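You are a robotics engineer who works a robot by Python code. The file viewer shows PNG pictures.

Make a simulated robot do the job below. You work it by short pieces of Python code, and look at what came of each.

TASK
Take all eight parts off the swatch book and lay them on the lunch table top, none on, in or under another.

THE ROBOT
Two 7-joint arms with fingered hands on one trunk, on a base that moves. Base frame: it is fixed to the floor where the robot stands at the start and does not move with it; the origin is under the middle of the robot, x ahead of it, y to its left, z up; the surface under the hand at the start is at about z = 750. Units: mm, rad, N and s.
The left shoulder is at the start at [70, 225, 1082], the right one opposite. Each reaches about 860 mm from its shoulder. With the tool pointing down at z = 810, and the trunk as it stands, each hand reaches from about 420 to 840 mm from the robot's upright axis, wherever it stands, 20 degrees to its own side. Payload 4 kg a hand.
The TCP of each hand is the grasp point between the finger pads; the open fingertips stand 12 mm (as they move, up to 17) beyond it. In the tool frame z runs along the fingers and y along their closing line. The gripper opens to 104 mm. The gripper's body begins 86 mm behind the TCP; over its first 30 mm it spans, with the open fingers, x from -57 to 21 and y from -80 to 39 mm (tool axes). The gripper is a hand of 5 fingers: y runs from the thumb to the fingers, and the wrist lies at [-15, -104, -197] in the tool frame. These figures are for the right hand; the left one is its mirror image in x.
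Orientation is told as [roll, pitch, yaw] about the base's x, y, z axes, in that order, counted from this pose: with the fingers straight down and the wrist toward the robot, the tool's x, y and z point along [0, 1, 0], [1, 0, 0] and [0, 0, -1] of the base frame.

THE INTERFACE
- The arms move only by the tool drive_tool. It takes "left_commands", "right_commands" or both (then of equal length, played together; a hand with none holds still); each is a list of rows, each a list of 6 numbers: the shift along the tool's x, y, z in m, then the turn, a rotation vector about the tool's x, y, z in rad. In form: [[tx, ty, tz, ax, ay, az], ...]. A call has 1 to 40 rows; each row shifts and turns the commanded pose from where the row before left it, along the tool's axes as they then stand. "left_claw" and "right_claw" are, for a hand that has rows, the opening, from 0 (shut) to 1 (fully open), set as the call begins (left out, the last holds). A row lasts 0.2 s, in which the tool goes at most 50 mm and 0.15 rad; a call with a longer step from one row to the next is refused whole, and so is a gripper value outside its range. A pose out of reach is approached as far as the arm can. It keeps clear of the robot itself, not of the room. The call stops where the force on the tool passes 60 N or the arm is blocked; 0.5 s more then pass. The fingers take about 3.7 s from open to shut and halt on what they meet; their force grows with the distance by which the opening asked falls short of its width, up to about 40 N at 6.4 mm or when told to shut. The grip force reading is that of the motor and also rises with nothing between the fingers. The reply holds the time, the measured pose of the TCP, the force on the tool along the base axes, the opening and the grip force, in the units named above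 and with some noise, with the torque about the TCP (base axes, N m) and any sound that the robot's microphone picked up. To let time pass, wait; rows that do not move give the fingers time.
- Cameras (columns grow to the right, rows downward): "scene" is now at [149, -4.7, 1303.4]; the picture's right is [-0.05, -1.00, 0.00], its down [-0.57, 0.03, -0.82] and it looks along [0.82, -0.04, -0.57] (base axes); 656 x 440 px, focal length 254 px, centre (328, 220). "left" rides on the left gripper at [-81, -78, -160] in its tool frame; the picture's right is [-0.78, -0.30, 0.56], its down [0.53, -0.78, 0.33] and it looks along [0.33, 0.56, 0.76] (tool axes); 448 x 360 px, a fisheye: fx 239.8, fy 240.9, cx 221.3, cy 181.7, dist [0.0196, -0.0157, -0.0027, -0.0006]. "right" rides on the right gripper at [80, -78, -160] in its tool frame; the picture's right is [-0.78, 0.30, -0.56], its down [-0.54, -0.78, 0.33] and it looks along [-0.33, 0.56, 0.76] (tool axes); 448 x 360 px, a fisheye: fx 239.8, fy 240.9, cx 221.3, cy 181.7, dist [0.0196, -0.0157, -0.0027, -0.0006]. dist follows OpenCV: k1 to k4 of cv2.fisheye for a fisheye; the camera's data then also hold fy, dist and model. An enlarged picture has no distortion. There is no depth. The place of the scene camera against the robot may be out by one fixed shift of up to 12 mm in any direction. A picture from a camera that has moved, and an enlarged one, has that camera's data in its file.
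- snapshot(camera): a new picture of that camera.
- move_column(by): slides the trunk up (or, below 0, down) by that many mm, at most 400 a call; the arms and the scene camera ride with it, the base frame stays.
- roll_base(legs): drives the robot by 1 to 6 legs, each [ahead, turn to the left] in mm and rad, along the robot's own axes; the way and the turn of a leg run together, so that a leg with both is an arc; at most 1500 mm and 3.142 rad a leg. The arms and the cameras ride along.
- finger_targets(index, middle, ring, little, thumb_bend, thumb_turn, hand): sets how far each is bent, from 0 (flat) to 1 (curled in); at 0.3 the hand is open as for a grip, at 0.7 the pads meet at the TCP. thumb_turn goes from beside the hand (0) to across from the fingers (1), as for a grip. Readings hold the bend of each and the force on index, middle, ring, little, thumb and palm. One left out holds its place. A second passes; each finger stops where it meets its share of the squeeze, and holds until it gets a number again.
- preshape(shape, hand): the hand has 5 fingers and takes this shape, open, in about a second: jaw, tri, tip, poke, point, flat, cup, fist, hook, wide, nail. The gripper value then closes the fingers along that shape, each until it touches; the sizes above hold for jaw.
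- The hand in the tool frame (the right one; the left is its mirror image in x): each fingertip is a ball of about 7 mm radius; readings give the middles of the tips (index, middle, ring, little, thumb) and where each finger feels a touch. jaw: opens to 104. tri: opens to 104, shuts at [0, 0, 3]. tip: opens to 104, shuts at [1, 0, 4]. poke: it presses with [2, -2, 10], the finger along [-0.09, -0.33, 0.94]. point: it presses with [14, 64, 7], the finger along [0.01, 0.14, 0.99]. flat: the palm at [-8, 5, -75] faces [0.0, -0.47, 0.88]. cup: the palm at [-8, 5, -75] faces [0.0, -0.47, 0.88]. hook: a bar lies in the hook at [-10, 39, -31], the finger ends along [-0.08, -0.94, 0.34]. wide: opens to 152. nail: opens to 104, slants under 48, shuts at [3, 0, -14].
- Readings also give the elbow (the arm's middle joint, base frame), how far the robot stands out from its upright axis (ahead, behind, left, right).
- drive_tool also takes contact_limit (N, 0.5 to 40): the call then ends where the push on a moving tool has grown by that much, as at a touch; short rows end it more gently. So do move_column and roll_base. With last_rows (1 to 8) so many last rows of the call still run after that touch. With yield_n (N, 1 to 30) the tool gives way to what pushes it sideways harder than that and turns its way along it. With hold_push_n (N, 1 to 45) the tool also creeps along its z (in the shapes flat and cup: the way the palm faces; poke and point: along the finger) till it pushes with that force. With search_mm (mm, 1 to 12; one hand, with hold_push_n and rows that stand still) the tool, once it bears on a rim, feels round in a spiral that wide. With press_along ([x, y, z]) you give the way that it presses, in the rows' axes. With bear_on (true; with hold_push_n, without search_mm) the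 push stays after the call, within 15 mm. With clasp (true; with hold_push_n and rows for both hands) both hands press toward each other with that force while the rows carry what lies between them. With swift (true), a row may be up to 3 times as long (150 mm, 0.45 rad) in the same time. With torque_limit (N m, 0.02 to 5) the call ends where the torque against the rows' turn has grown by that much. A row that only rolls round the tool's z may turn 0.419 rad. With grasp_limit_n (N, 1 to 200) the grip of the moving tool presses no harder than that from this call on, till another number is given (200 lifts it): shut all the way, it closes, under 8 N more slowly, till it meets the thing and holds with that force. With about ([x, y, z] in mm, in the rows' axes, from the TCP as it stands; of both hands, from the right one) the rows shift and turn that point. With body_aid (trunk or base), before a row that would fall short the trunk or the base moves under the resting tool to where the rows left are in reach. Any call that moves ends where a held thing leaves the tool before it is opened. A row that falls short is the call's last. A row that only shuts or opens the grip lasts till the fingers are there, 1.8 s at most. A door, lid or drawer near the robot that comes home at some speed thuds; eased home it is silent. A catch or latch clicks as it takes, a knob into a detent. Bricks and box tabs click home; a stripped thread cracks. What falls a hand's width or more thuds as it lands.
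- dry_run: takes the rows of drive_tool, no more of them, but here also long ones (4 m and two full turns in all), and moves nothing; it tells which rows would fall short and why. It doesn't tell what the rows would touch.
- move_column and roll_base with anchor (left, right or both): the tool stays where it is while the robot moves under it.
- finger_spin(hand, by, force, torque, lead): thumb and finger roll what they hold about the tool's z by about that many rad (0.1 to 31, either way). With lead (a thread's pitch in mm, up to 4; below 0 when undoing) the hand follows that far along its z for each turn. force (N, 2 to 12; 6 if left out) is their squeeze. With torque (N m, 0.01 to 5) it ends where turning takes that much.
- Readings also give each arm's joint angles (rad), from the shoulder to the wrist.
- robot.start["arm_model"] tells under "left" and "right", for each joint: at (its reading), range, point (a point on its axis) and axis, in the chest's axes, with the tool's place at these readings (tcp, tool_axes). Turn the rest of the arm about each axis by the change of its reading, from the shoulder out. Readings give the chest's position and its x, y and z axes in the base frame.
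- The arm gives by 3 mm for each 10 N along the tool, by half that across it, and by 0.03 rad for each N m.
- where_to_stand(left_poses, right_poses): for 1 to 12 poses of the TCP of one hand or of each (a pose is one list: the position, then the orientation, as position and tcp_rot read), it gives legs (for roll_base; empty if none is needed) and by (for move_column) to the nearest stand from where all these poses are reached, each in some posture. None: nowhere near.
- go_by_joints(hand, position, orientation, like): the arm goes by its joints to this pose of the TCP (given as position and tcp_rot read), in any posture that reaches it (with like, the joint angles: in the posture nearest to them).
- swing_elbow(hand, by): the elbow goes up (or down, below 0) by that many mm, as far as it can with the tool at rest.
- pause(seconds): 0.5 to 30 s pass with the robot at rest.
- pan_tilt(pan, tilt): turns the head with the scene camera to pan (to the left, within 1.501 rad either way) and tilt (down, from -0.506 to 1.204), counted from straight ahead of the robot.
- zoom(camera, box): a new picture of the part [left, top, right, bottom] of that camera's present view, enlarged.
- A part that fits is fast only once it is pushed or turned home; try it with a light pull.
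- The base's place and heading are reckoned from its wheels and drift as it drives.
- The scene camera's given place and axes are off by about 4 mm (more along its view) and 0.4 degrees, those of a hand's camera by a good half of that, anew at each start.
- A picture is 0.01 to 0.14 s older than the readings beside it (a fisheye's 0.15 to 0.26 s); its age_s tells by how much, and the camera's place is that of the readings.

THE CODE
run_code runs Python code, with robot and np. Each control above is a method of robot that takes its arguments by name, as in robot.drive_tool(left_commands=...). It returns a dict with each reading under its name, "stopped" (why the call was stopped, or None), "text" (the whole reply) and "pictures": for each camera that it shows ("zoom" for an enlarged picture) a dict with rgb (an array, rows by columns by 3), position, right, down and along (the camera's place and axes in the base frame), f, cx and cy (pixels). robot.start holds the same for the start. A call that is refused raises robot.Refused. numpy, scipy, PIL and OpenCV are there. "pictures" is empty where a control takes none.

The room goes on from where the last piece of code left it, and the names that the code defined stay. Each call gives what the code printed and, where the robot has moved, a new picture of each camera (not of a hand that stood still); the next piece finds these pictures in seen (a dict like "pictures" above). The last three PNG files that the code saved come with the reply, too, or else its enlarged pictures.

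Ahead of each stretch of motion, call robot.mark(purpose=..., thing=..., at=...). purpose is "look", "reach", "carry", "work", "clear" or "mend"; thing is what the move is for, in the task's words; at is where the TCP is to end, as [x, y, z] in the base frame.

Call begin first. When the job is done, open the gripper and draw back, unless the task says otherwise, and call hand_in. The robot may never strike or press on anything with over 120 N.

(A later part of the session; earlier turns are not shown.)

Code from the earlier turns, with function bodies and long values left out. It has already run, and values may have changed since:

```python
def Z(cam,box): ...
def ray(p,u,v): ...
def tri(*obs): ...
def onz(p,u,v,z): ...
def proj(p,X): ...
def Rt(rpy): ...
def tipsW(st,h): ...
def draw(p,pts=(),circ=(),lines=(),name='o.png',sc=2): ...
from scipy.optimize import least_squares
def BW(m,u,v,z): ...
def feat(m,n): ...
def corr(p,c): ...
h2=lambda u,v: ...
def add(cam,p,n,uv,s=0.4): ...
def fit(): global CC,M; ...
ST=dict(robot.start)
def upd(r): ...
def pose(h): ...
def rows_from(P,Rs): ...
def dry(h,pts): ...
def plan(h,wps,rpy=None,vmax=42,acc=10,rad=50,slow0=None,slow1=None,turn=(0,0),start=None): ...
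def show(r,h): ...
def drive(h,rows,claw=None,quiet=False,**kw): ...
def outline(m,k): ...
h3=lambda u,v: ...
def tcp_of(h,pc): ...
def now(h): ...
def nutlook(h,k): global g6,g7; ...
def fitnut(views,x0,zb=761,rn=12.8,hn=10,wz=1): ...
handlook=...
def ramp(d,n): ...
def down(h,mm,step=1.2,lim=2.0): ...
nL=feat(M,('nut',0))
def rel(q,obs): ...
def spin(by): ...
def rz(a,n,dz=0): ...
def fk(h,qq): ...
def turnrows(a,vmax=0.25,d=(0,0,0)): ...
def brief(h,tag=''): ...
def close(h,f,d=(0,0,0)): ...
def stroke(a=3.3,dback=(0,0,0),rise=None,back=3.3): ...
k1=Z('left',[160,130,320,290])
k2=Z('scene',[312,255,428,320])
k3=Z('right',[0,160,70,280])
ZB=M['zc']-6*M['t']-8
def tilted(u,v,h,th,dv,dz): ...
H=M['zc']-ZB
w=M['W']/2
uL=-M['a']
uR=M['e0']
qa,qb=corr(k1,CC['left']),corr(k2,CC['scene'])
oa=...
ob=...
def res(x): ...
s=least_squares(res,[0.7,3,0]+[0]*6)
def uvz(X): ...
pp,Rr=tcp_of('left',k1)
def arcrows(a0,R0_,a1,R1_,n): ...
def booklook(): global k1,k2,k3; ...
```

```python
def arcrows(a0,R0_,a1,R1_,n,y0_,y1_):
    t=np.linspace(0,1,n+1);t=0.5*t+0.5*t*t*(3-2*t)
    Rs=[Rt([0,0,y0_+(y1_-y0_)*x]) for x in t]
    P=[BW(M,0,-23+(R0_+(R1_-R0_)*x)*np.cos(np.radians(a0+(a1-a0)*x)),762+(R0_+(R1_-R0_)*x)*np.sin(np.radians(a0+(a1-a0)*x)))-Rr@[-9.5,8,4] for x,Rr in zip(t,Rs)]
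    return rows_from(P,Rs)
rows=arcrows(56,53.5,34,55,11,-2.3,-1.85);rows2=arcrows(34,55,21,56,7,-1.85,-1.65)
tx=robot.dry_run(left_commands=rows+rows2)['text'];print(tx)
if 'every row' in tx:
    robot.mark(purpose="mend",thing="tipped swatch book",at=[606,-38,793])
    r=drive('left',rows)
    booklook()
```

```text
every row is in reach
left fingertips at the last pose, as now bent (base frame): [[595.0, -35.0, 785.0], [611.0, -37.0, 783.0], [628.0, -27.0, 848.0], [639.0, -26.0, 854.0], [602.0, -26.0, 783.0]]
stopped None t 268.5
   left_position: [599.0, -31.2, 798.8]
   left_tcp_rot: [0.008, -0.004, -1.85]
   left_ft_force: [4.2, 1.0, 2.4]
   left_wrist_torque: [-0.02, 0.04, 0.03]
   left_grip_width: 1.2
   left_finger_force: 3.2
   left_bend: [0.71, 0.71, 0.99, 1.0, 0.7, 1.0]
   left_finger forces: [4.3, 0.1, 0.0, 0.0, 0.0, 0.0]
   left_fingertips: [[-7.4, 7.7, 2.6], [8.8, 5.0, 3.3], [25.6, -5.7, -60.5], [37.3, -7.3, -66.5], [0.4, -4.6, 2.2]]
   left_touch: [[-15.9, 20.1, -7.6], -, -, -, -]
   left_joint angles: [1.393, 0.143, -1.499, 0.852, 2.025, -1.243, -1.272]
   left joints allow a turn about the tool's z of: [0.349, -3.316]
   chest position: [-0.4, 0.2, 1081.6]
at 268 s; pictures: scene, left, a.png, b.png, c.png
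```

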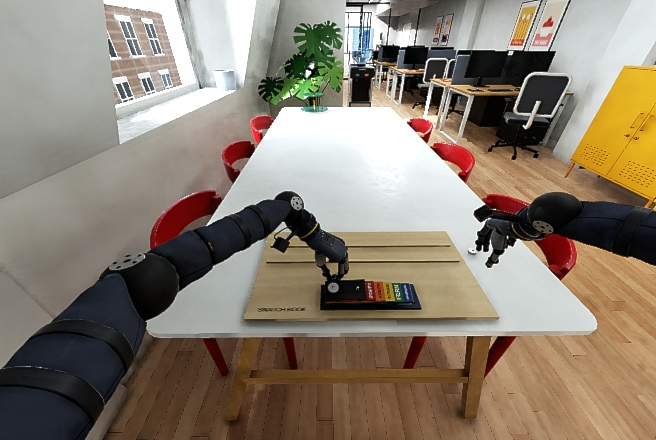

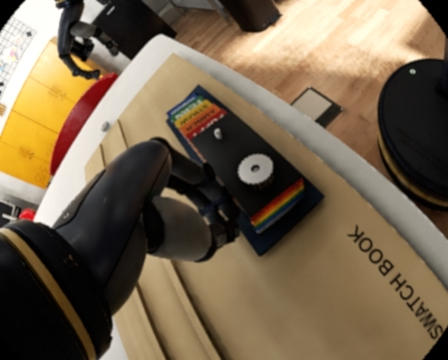

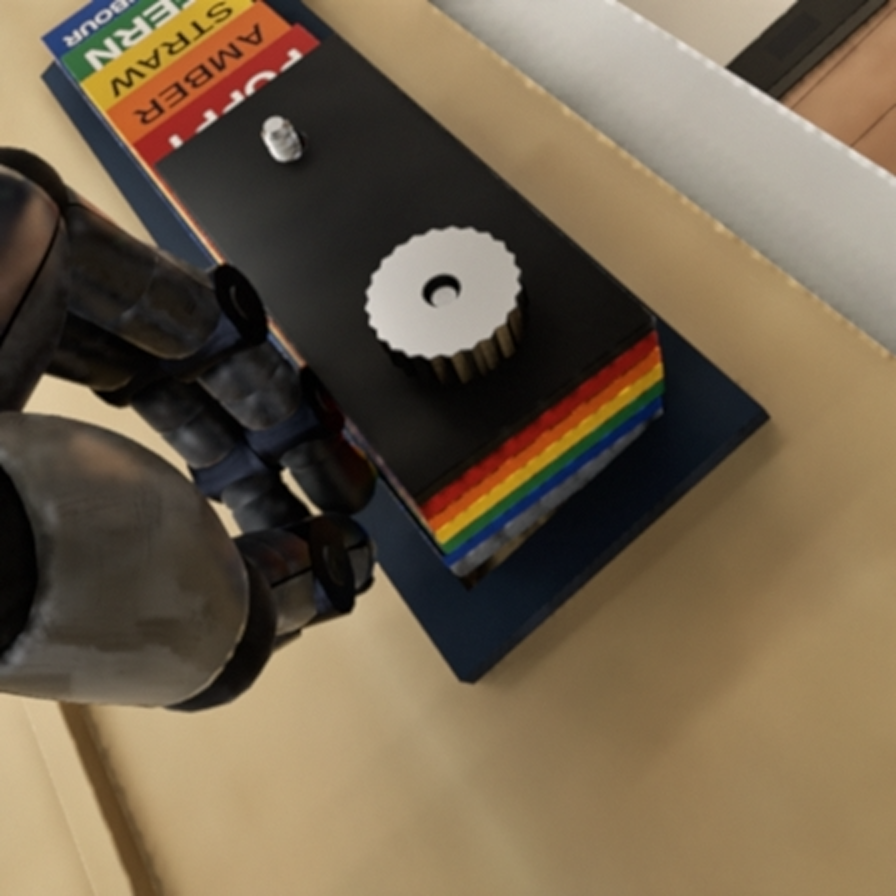

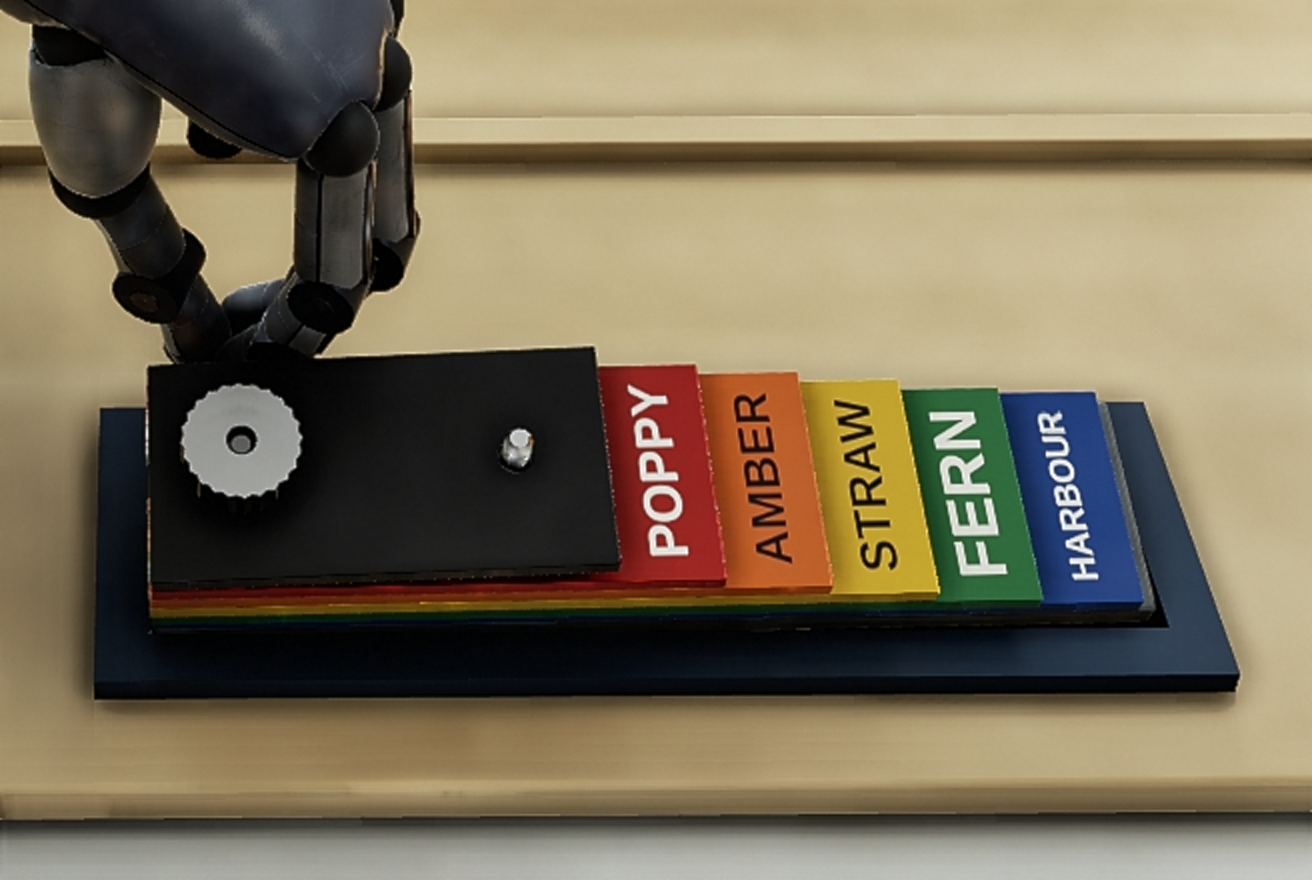

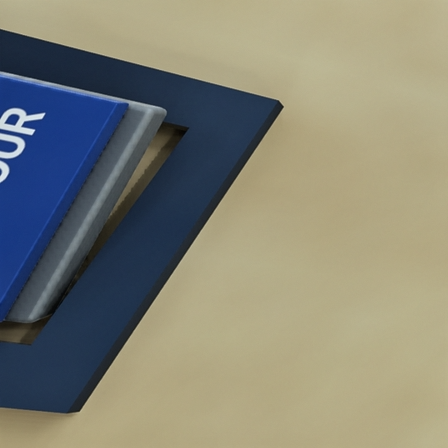

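```python
robot.mark(purpose="mend",thing="tipped swatch book",at=[607,-31,788])
r=drive('left',arcrows(34,55,20,57.5,8,-1.85,-1.7))
booklook()
```

```text
stopped None t 270.6
   left_position: [604.3, -30.0, 786.6]
   left_tcp_rot: [-0.005, -0.007, -1.701]
   left_ft_force: [2.0, -0.8, 0.7]
   left_wrist_torque: [-0.01, 0.02, 0.05]
   left_grip_width: 0.0
   left_finger_force: 2.7
   left_bend: [0.69, 0.7, 1.0, 1.0, 0.7, 1.0]
   left_finger forces: [1.5, 0.0, 0.0, 0.0, 0.0, 0.1]
   left_fingertips: [[-7.5, 9.1, 4.3], [8.1, 5.6, 4.3], [25.1, -5.2, -61.9], [37.1, -7.0, -68.3], [-0.6, -2.0, 1.6]]
   left_touch: [[-16.3, 21.2, -11.7], -, -, -, -]
   left_joint angles: [1.368, 0.183, -1.508, 0.918, 1.981, -1.134, -1.124]
   left joints allow a turn about the tool's z of: [0.349, -3.142]
   chest position: [-0.6, -0.2, 1081.6]
at 271 s; pictures: scene, left, a.png, b.png, c.png
```

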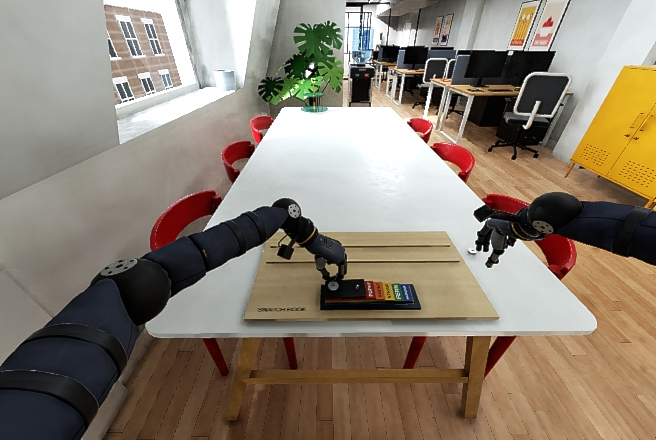

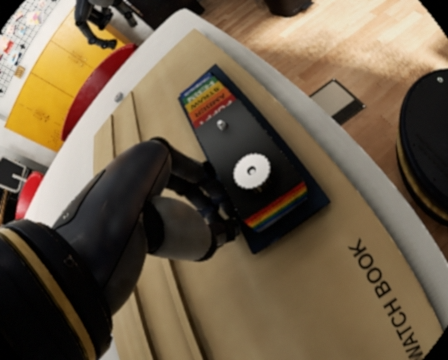

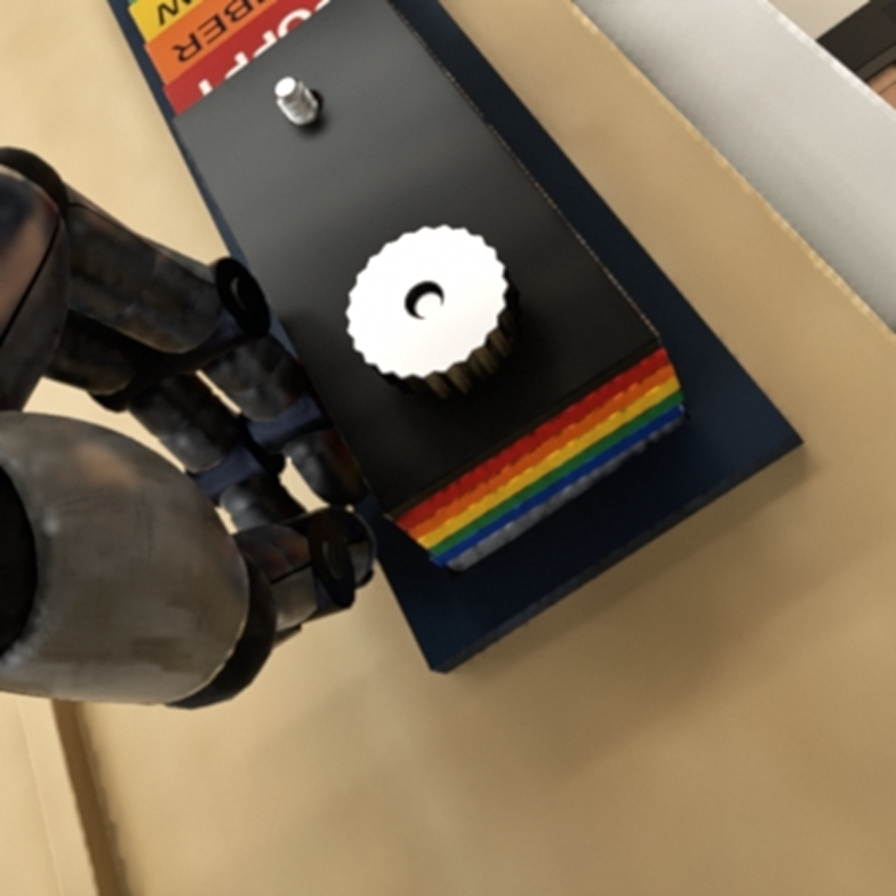

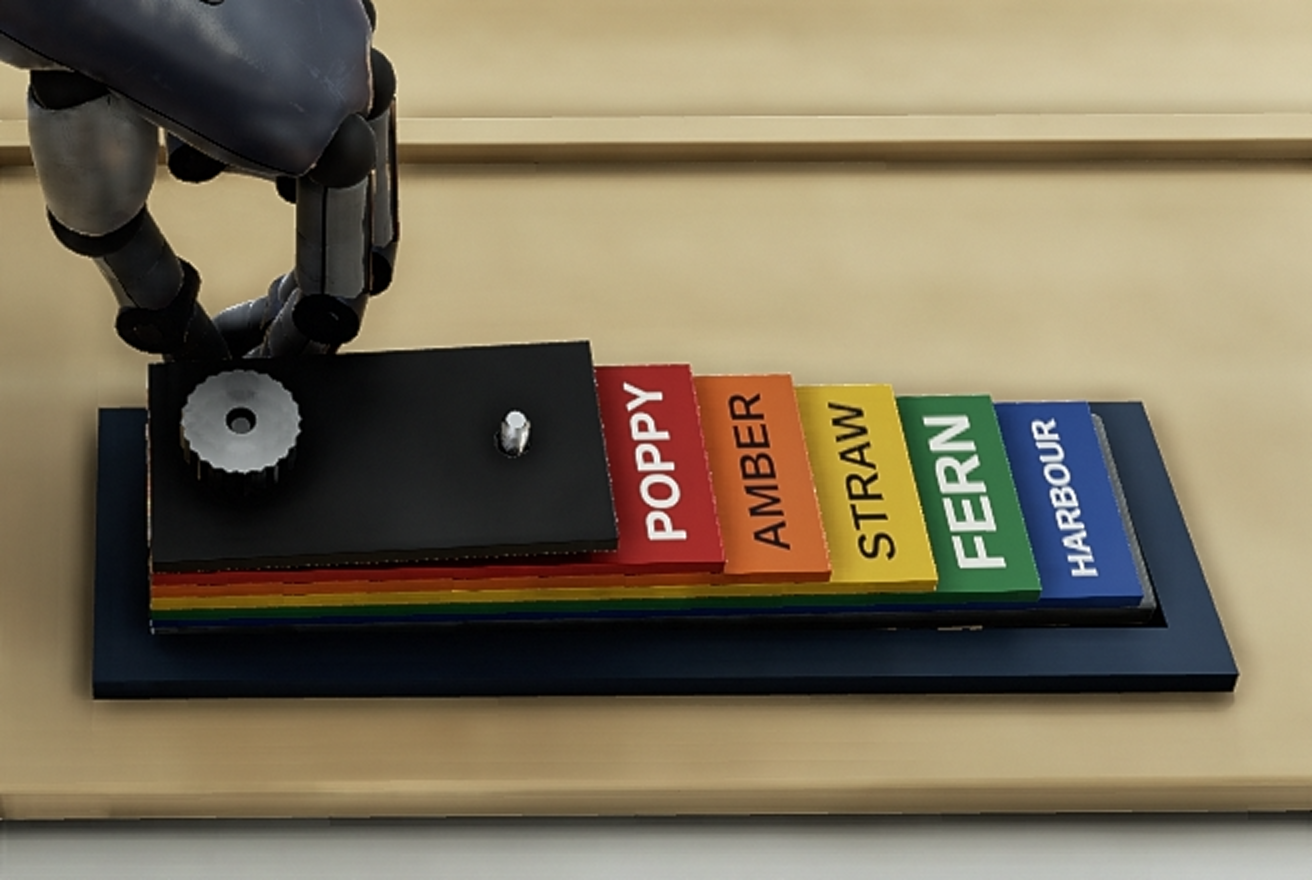

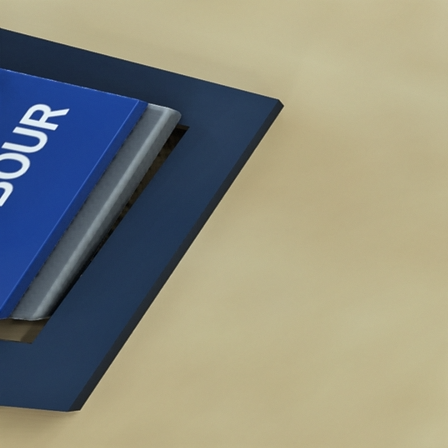

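```python
p0=BW(M,-7.3,38.2,786.5);r0=Rt([0,0,-1.7])
rows=plan('left',[BW(M,-7.3,51,786.5),BW(M,126,53,783),BW(M,126,45,783)],None,vmax=22,acc=6,rad=[(8,25),(25,5)],start=(p0,r0))
push=[list(r0.T@(BW(M,0,-1,0)-BW(M,0,0,0))/1000)+[0,0,0]]*9
tx=robot.dry_run(left_commands=rows+push)['text'];print(len(rows),tx)
if 'every row' in tx:
    robot.mark(purpose="mend",thing="swatch book, back into its frame",at=[float(x) for x in BW(M,126,37,783)])
    r=drive('left',rows,quiet=True);brief('left');print(uvz(ST['left_position']))
    r=drive('left',push,contact_limit=9);print(uvz(ST['left_position']))
    booklook()
```

```text
11 left hand would fall short: row 9 (row 9: the arm is stretched; short by 7.0 mm and 0.0 rad; another posture of the arm reaches the last pose; with body_aid the robot looks for a place from which the rows are in reach)
left fingertips at the last pose, as now bent (base frame): [[586.0, -172.0, 780.0], [603.0, -170.0, 778.0], [621.0, -162.0, 844.0], [634.0, -162.0, 850.0], [595.0, -162.0, 781.0]]
at 271 s; pictures: scene
```

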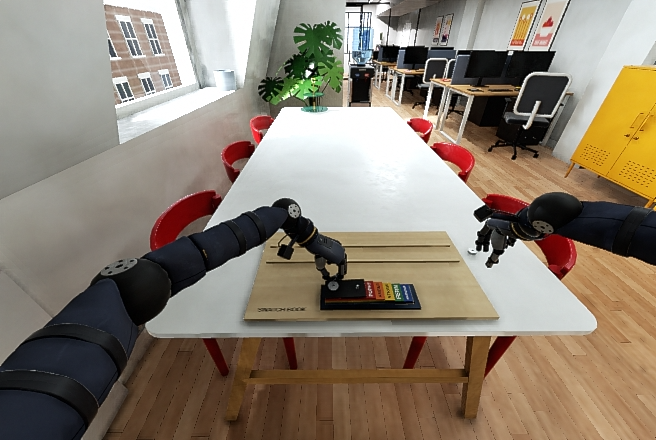

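```python
rows=plan('left',[BW(M,-7.3,50,786.5),BW(M,116,51,783),BW(M,116,43,783)],[0,0,-1.45],vmax=22,acc=6,rad=[(8,25),(25,5)],start=(p0,r0),turn=(8,8))
r1=Rt([0,0,-1.45]);push=[list(r1.T@(BW(M,0,-1,0)-BW(M,0,0,0))/1000)+[0,0,0]]*9
tx=robot.dry_run(left_commands=rows+push)['text'];print(len(rows),tx)
if 'every row' in tx:
    robot.mark(purpose="mend",thing="swatch book, back into its frame",at=[float(x) for x in BW(M,116,35,783)])
    r=drive('left',rows,quiet=True);brief('left');print(uvz(ST['left_position']))
    r=drive('left',push,contact_limit=9);print(uvz(ST['left_position']))
    booklook()
```

```text
10 every row is in reach
left fingertips at the last pose, as now bent (base frame): [[587.0, -164.0, 779.0], [603.0, -158.0, 778.0], [619.0, -146.0, 844.0], [630.0, -142.0, 850.0], [593.0, -152.0, 780.0]]
 None t 272.9 [603.3, -154.4, 780.9] [-0.007, 0.001, -1.449] F [0.7, 0.0, 0.4] w 0.0 ff [0.0, 0.0, 0.1, 0.0, 0.0, 0.0]
[117.   43.2 780.9]
stopped None t 275.1
   left_position: [596.0, -154.0, 781.5]
   left_tcp_rot: [-0.007, 0.001, -1.449]
   left_ft_force: [1.0, -0.4, -0.6]
   left_wrist_torque: [0.0, -0.02, 0.01]
   left_grip_width: 0.0
   left_finger_force: 2.8
   left_bend: [0.69, 0.71, 0.99, 1.0, 0.7, 1.0]
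   left_finger forces: [1.2, 0.0, 0.0, 0.0, 0.1, 0.0]
   left_fingertips: [[-8.3, 9.9, 3.3], [8.1, 5.6, 4.3], [25.5, -5.5, -61.0], [35.6, -7.5, -66.9], [-1.3, -3.5, 2.6]]
   left_touch: [[-14.1, 9.2, 2.6], -, -, -, -]
   left_joint angles: [1.403, -0.079, -1.627, 0.812, 1.895, -0.901, -0.721]
   left joints allow a turn about the tool's z of: [0.349, -1.745]
   chest position: [-0.7, -0.3, 1081.6]
[116.9  35.9 781.5]
at 275 s; pictures: scene, left, a.png, b.png, c.png
```

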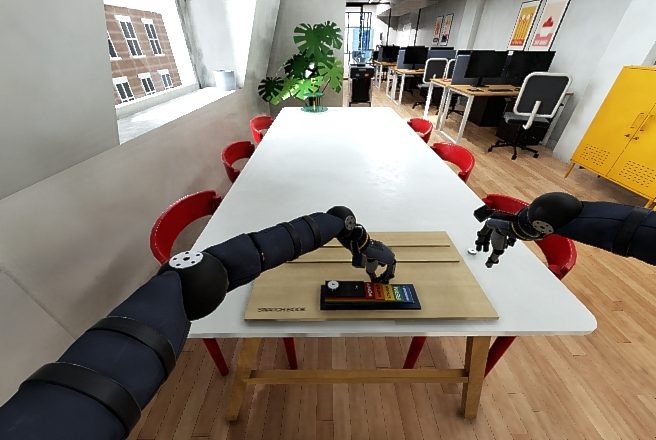

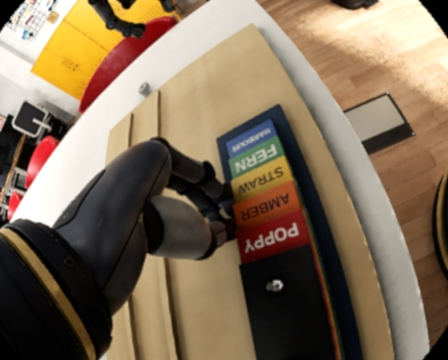

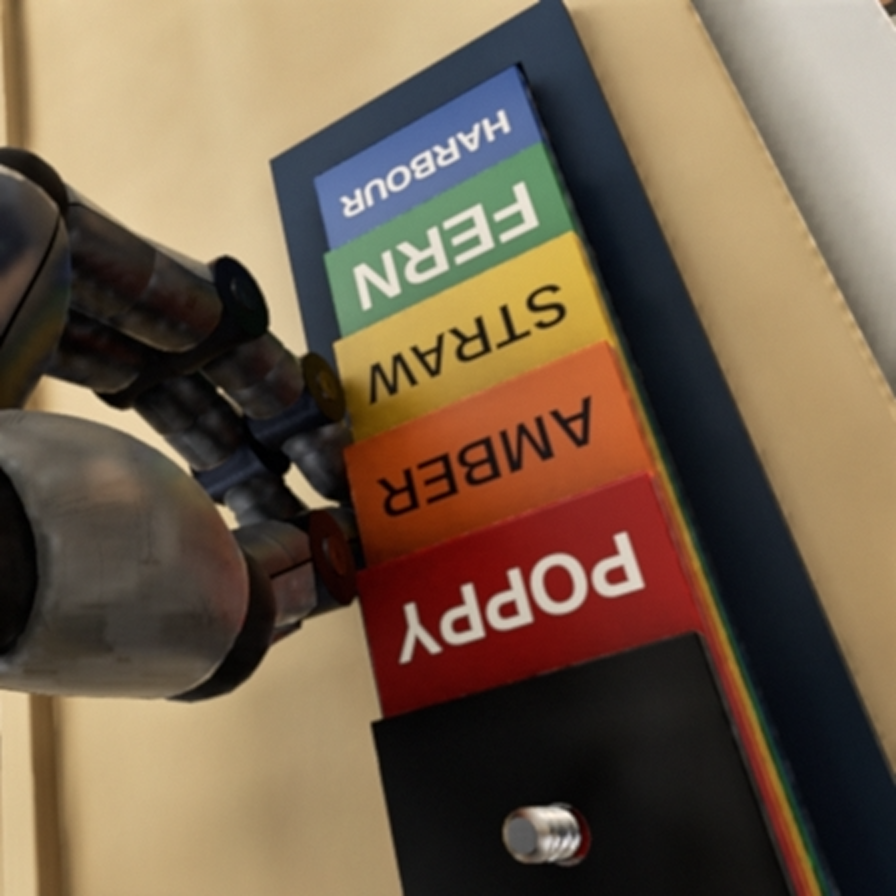

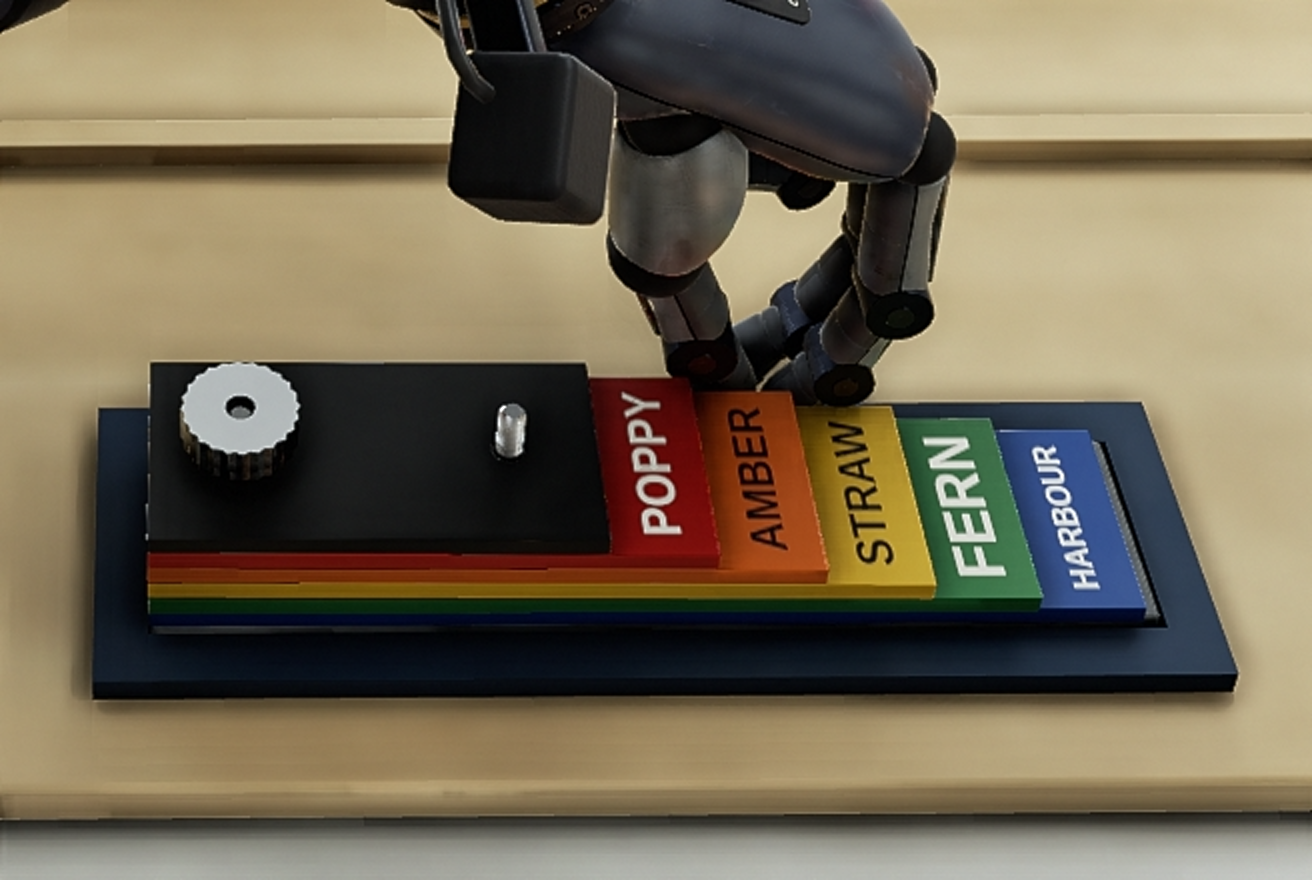

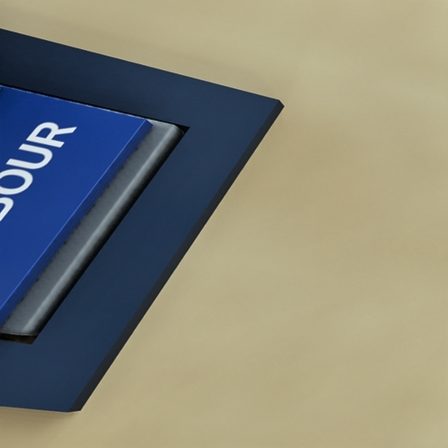

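```python
p0=BW(M,116.5,35,781.7);r0=Rt([0,0,-1.45])
rows=plan('left',[BW(M,116.5,47,783),BW(M,110,45,845),BW(M,0.3,0,850),BW(M,0.3,0,830)],[0,0,-2.2],vmax=22,acc=6,rad=[(6,15),(30,40),(30,12)],start=(p0,r0),turn=(50,5))
tx=robot.dry_run(left_commands=rows+[[0,0,0.015,0,0,0]])['text'];print(len(rows),tx)
assert 'every row' in tx
robot.mark(purpose="reach",thing="left thumb nut of the swatch book",at=[565.5,-36,815])
r=drive('left',rows,claw=40/104)
q,pp,Rr=handlook('left',pts=[nL+[0,0,2.4],feat(M,('nut',1))]+[feat(M,('pl',0,n)) for n in ('FL','NL','NR')]+[feat(M,('base',n)) for n in ('FL','NL')],box=[170,170,320,300]);gL=q
k2=Z('scene',[312,255,428,320]);draw(corr(k2,CC['scene']),pts=[nL+[0,0,2.4],feat(M,('nut',1))]+[feat(M,('pl',k,n)) for k in range(6) for n in ('FR','NR','NL')]+[feat(M,('base',n)) for n in ('FL','NL','NR','FR')],name='b.png')
```

```text
14 every row is in reach
left fingertips at the last pose, as now bent (base frame): [[552.0, -39.0, 813.0], [568.0, -45.0, 812.0], [589.0, -46.0, 877.0], [598.0, -51.0, 883.0], [566.0, -33.0, 814.0]]
stopped None t 278.1
   left_position: [564.8, -37.0, 829.1]
   left_tcp_rot: [-0.003, -0.002, -2.196]
   left_ft_force: [-0.5, 0.5, -0.1]
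   left_wrist_torque: [-0.01, -0.02, -0.04]
   left_grip_width: 40.2
   left_finger_force: 0.1
   left_bend: [0.55, 0.55, 0.95, 0.96, 0.54, 1.0]
   left_finger forces: [0.0, 0.0, 0.0, 0.0, 0.0, 0.1]
   left_fingertips: [[-8.9, 26.4, 3.1], [8.4, 26.5, 3.9], [25.0, -6.9, -56.1], [36.9, -8.5, -62.1], [0.3, -28.0, 3.1]]
   left_joint angles: [1.422, 0.089, -1.452, 0.836, 2.037, -1.489, -1.492]
   left joints allow a turn about the tool's z of: [0.349, -4.014]
   chest position: [0.7, 1.2, 1083.5]
tcp by cam [562.5 -33.4 829.6]
at 278 s; pictures: scene, left, a.png, b.png
```

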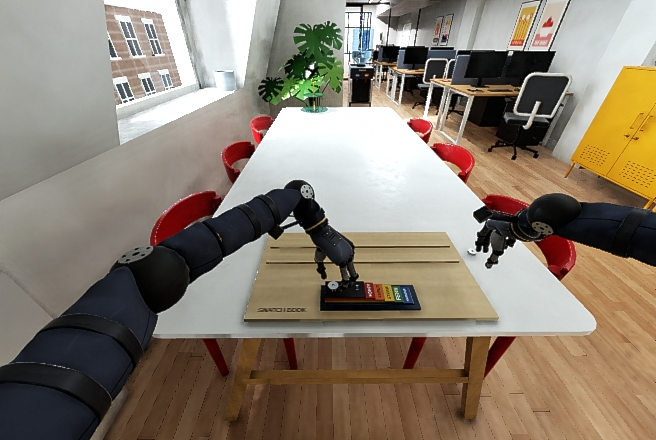

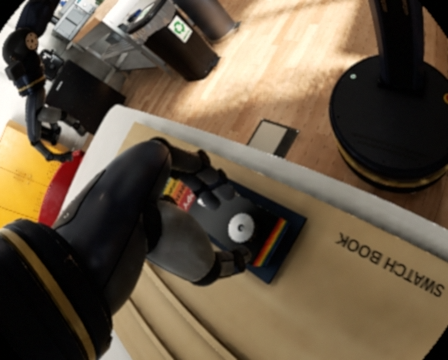

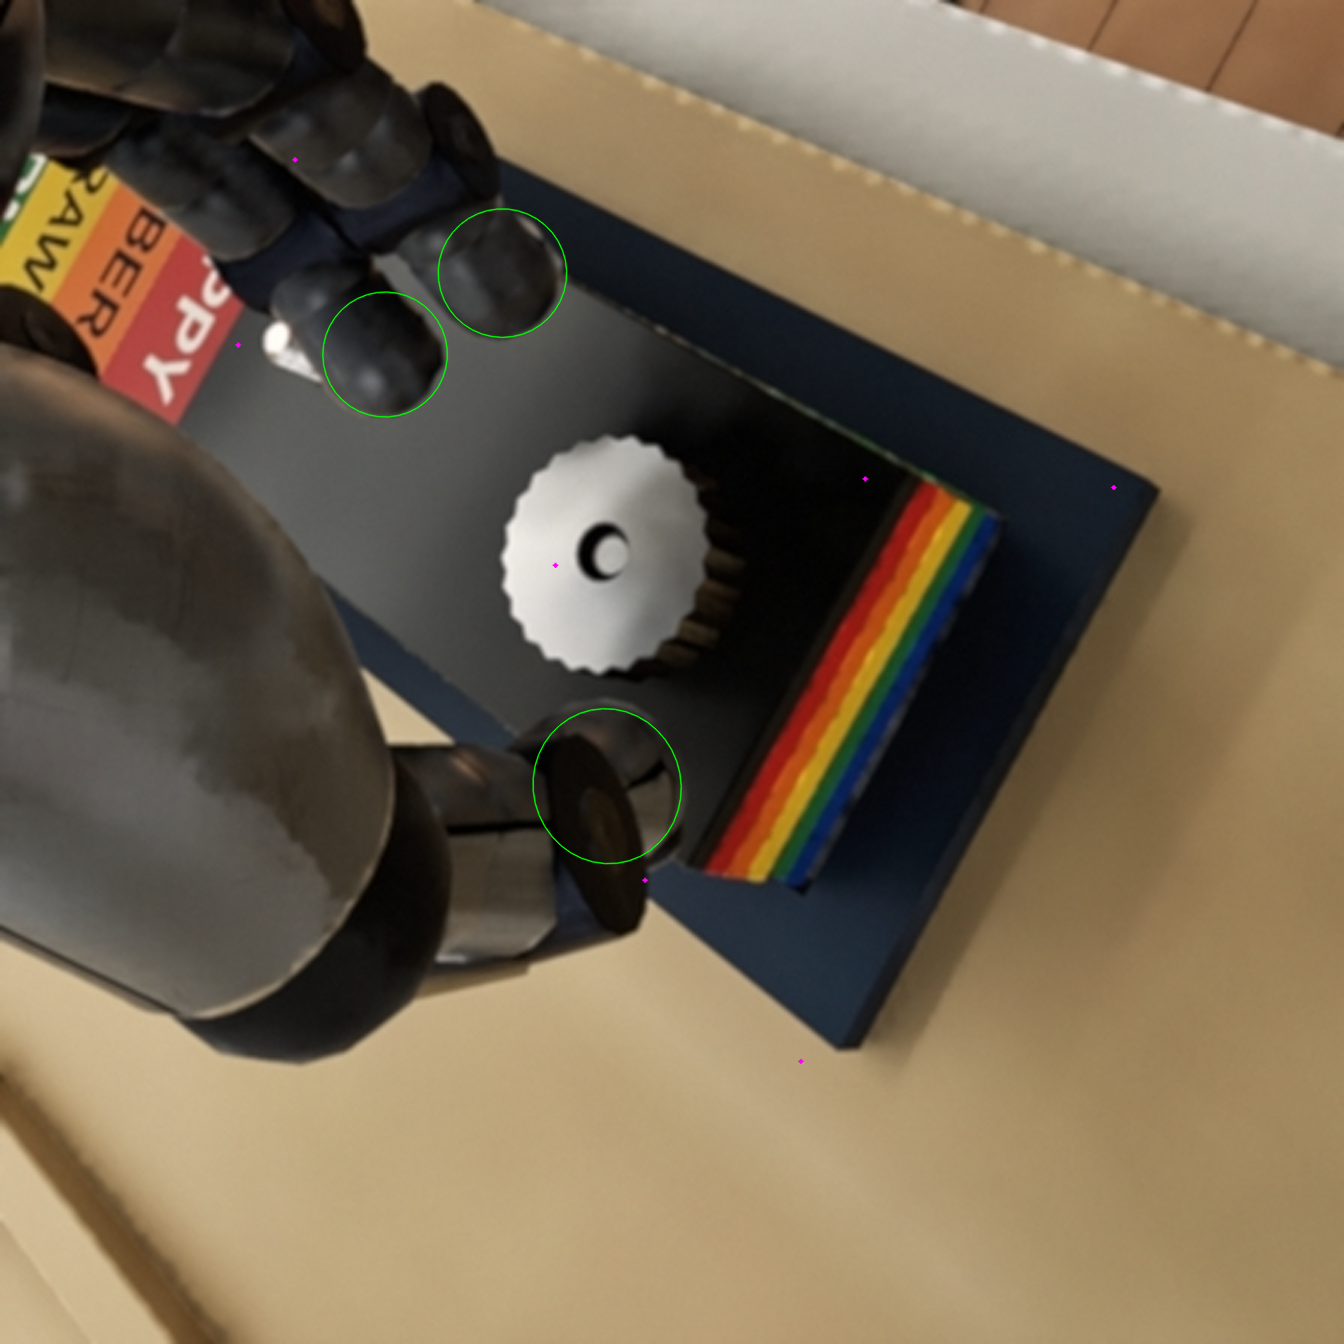

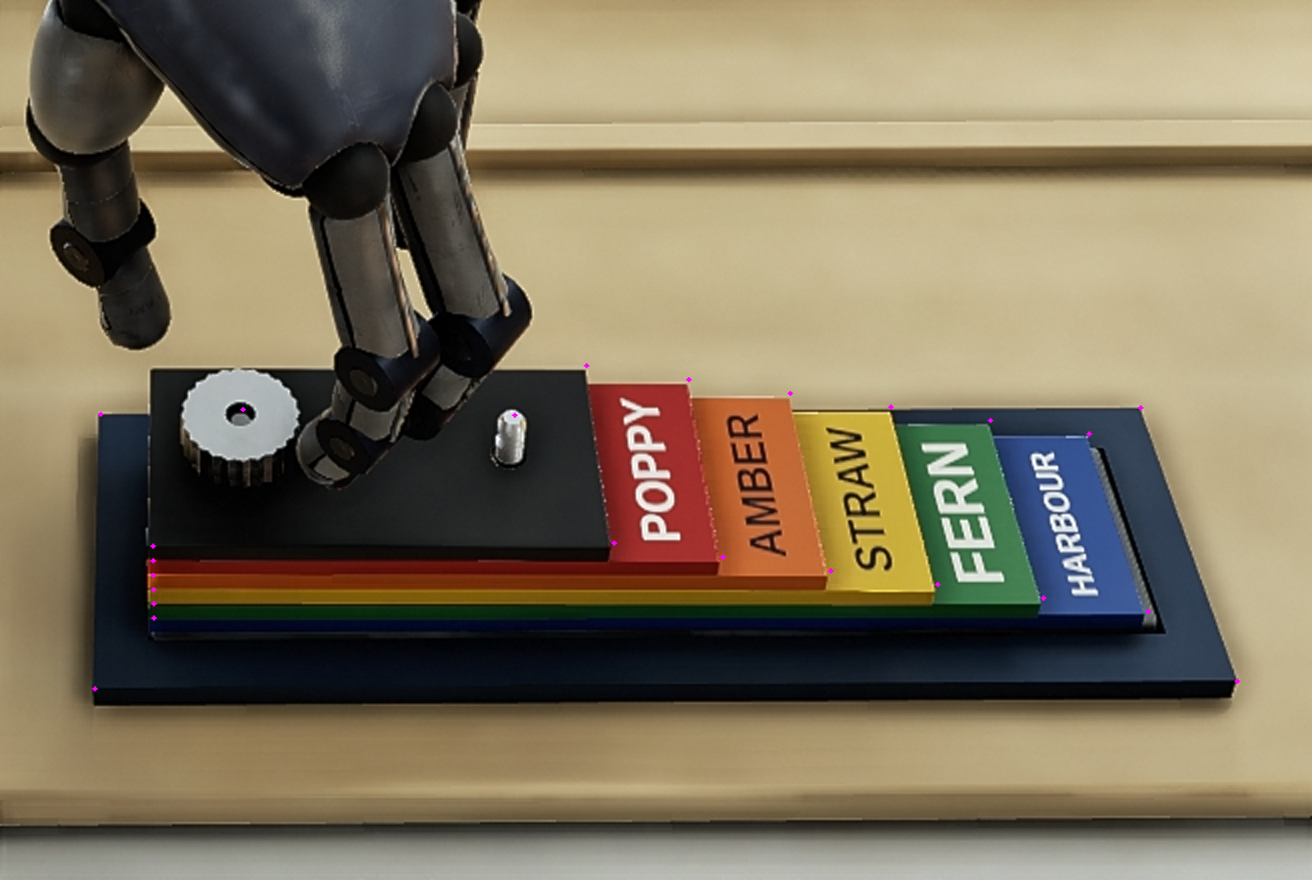

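```python
sh=np.array([-0.8,0.6,0])
dt=rel(gL,[(('X',nL+sh+[0,0,2.4]),h3(603,551)),(('X',feat(M,('nut',1))+sh),h3(277,340)),(('X',feat(M,('pl',0,'NL'))+sh),h3(912,472)),(('X',feat(M,('pl',0,'FL'))+sh),h3(686,866)),(('base','NL'),h3(1147,483)),(('base','FL'),h3(839,1050))])
mt=Rr.T@(nL+sh+[0,0,2.4]+dt-pp);print(mt)
dlt=mt-[0,-0.3,0.5]
assert abs(dlt[2]-15)<3 and np.abs(dlt[:2]).max()<4
robot.mark(purpose="work",thing="left thumb nut of the swatch book",at=[565,-35.5,815])
r=drive('left',ramp(dlt,5),claw=33/104,contact_limit=3,quiet=True);brief('left')
r=close('left',5);show(r,'left')
nutlook('left',0)
```

```text
dt [-2.38  1.92 -3.66] [0.43, 0.41, 0.38, 0.6, 0.15, 0.43]
[-0.25404294 -0.22437858 20.67414717]
Traceback (most recent call last):
  File "code43", line 6, in <module>
    assert abs(dlt[2]-15)<3 and np.abs(dlt[:2]).max()<4
           ^^^^^^^^^^^^^^^^^^^^^^^^^^^^^^^^^^^^^^^^^^^^
AssertionError
at 278 s; pictures: none, as the robot has not moved
```

```python
k4=Z('scene',[315,265,365,300]);q4=corr(k4,CC['scene'])
Tt=np.array(ST['left_fingertips'])
draw(q4,pts=[nL+sh+[0,0,2.4]],circ=[(np.array(ST['left_position'])+Rr@Tt[i],7) for i in (0,1,4)],name='b.png')
qs=corr(k2,CC['scene']);o,dd=ray(gL,*h3(603,551))
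for zt in (14,16,18,20):
    ot=Rr.T@(o-pp);dtl=Rr.T@dd;Xt=ot+dtl*(zt-ot[2])/dtl[2];P=nL+sh+[0,0,2.4]-Rr@Xt
    print(Xt.round(1),P.round(1),[((proj(q4,P+Rr@Tt[i])+.5)*2).round() for i in (4,0)])
print(fk('left',ST['left_joint angles'])[0][-1])
```

```text
[-3.4 -2.8 14. ] [565.9 -39.2 826.5] [array([292., 299.]), array([716., 595.])]
[-2.6 -1.9 16. ] [565.7 -38.  828.5] [array([280., 287.]), array([704., 583.])]
[-1.7 -1.1 18. ] [565.5 -36.8 830.5] [array([268., 275.]), array([692., 571.])]
[-0.8 -0.2 20. ] [565.3 -35.6 832.5] [array([256., 263.]), array([680., 559.])]
[565.27301143 -34.2374248  829.68880674]
at 278 s; pictures: b.png
```

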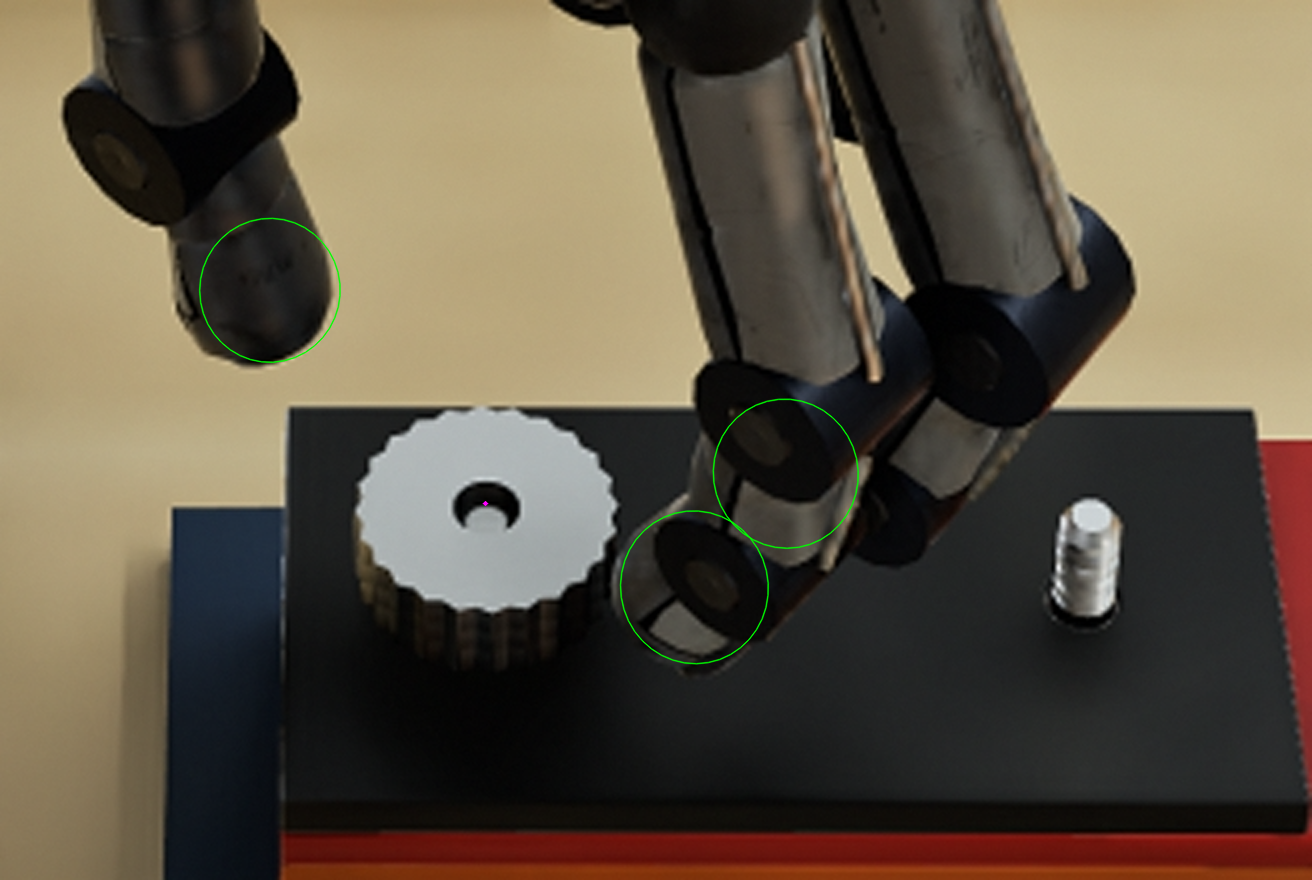

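```python
robot.mark(purpose="work",thing="left thumb nut of the swatch book",at=[565,-35.5,814])
r=drive('left',ramp((-1.3,-0.7,16.7),5),claw=33/104,contact_limit=3,quiet=True);brief('left')
r=close('left',5);show(r,'left')
nutlook('left',0)
```

```text
None t 279.5 [563.0, -34.7, 814.4] [-0.003, -0.002, -2.196] F [-0.3, 0.4, -0.6] w 33.3 ff [0.1, 0.0, 0.0, 0.1, 0.1, 0.1]
stopped None t 281.0
   left_position: [562.9, -34.8, 814.7]
   left_tcp_rot: [-0.003, -0.002, -2.196]
   left_ft_force: [-0.8, -1.1, 0.2]
   left_mean force: [-0.06, -0.51, 0.19]
   left_wrist_torque: [-0.03, 0.02, 0.01]
   left_grip_width: 18.7
   left_finger_force: 3.7
   left_bend: [0.63, 0.64, 0.98, 0.99, 0.62, 1.0]
   left_finger forces: [2.0, 2.5, 0.0, 0.0, 3.2, 0.0]
   left_fingertips: [[-8.1, 15.8, 3.9], [9.6, 14.7, 4.4], [23.7, -6.7, -60.1], [36.0, -7.4, -65.9], [0.0, -19.1, 3.0]]
   left_touch: [[-6.8, 10.6, 3.6], [5.6, 9.5, 4.2], -, -, [0.4, -12.8, 2.9]]
   left_joint angles: [1.415, 0.093, -1.499, 0.836, 2.066, -1.454, -1.513]
   left joints allow a turn about the tool's z of: [0.349, -4.014]
   chest position: [0.2, 0.2, 1082.2]
[559.92610442 -34.5668714  813.48410402]
at 281 s; pictures: scene, left, a.png, b.png
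```

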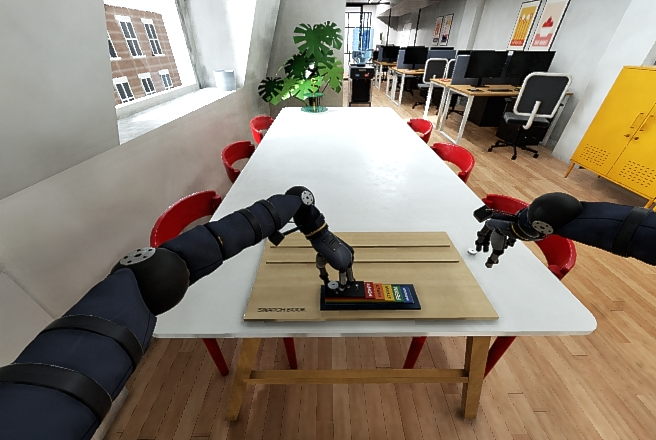

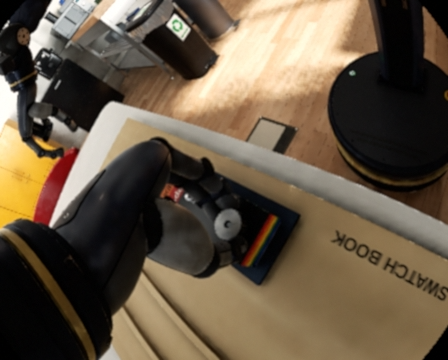

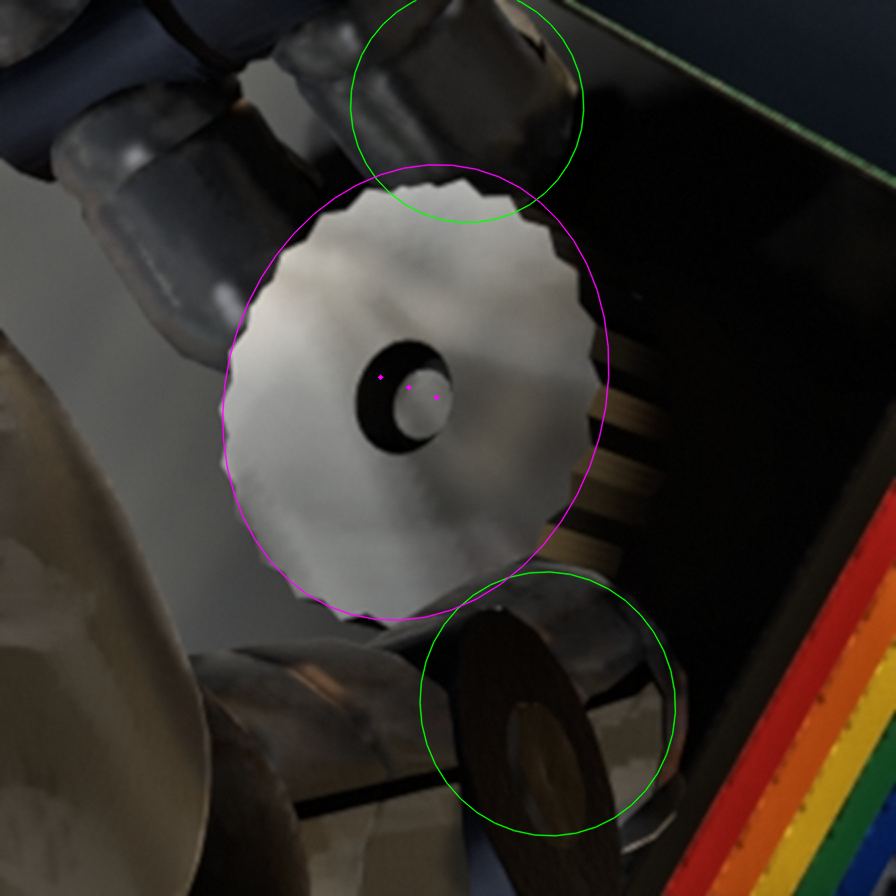

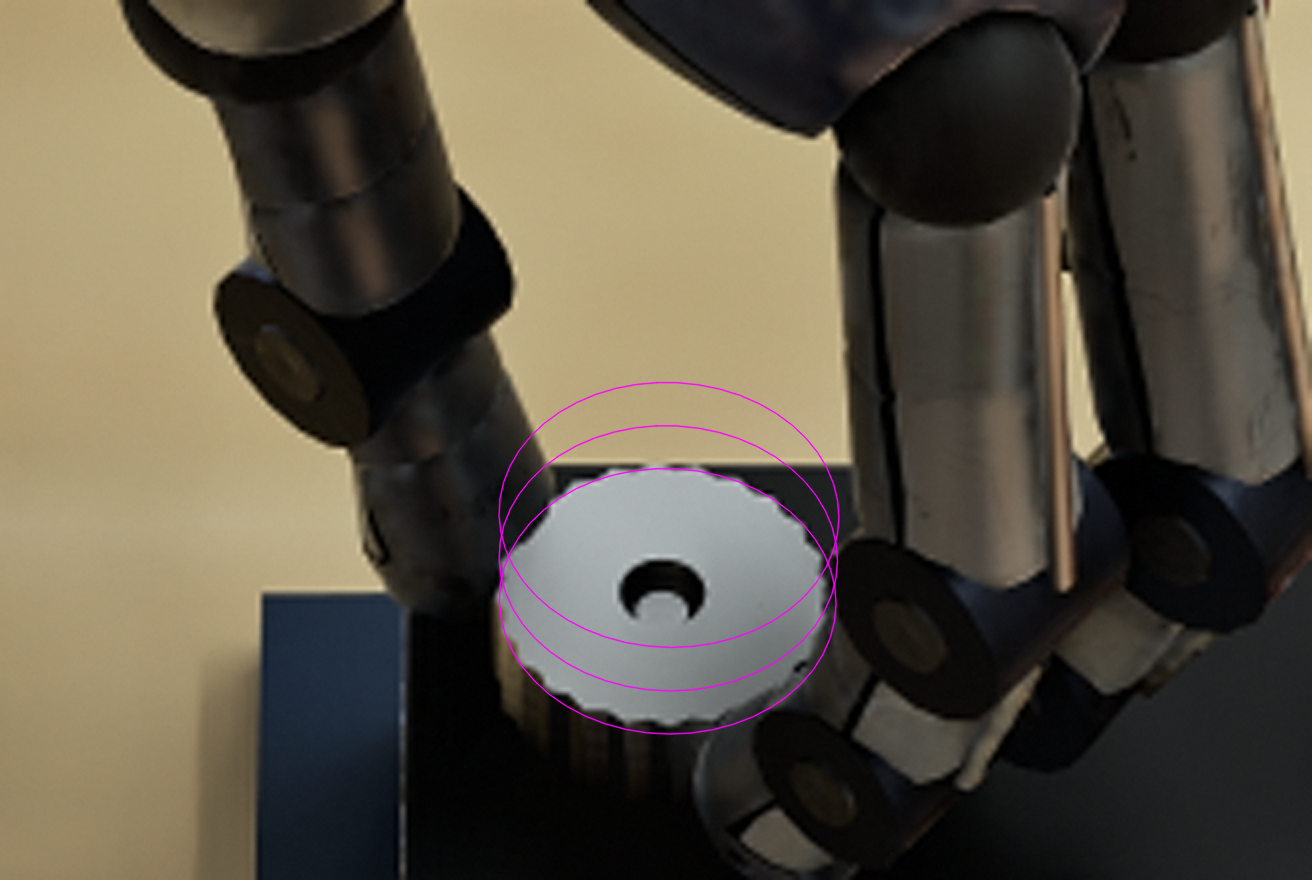

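```python
def windback(a,dz=0):
    rows=turnrows(a,0.26)
    rows=[[0]*6,[0,0,-0.002,0,0,0]]+rows
    rows[2][2]=-0.003;rows[3][2]=-0.002
    rows[-2][2]=0.002;rows[-1][2]=0.003
    rows.append([0,0,0.002+dz/1000,0,0,0])
    r=drive('left',rows,claw=38/104,contact_limit=4,quiet=True);brief('left','back');return not r['stopped']
def unscrew(a):
    r=drive('left',turnrows(-a,0.22,(0,0,-a/5)),contact_limit=7,quiet=True);brief('left','turn');return not r['stopped']
def grip():
    close('left',4.5);brief('left','grip');return ST['left_finger forces'][4]>2 and ST['left_grip_width']>14
robot.mark(purpose="work",thing="left thumb nut of the swatch book",at=[565,-35.5,816])
ok=unscrew(3.2) and windback(3.2) and grip()
print(ok);nutlook('left',0)
```

```text
turn None t 284.9 [564.8, -34.1, 813.8] [0.006, 0.003, 1.0] F [-1.0, 1.0, 0.5] w 18.5 ff [1.6, 3.0, 0.0, 0.1, 3.8, 0.1]
Traceback (most recent call last):
  File "code46", line 14, in <module>
    ok=unscrew(3.2) and windback(3.2) and grip()
                        ~~~~~~~~^^^^^
  File "code46", line 8, in windback
    r=drive('left',rows,claw=38/104,contact_limit=4,quiet=True);brief('left','back');return not r['stopped']
  File "code9", line 34, in drive
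    r=upd(robot.drive_tool(**k,**kw))
          ~~~~~~~~~~~~~~~~^^^^^^^^^^
Refused: row 4 steps farther than a row can; nothing moved
at 285 s; pictures: scene, left
```

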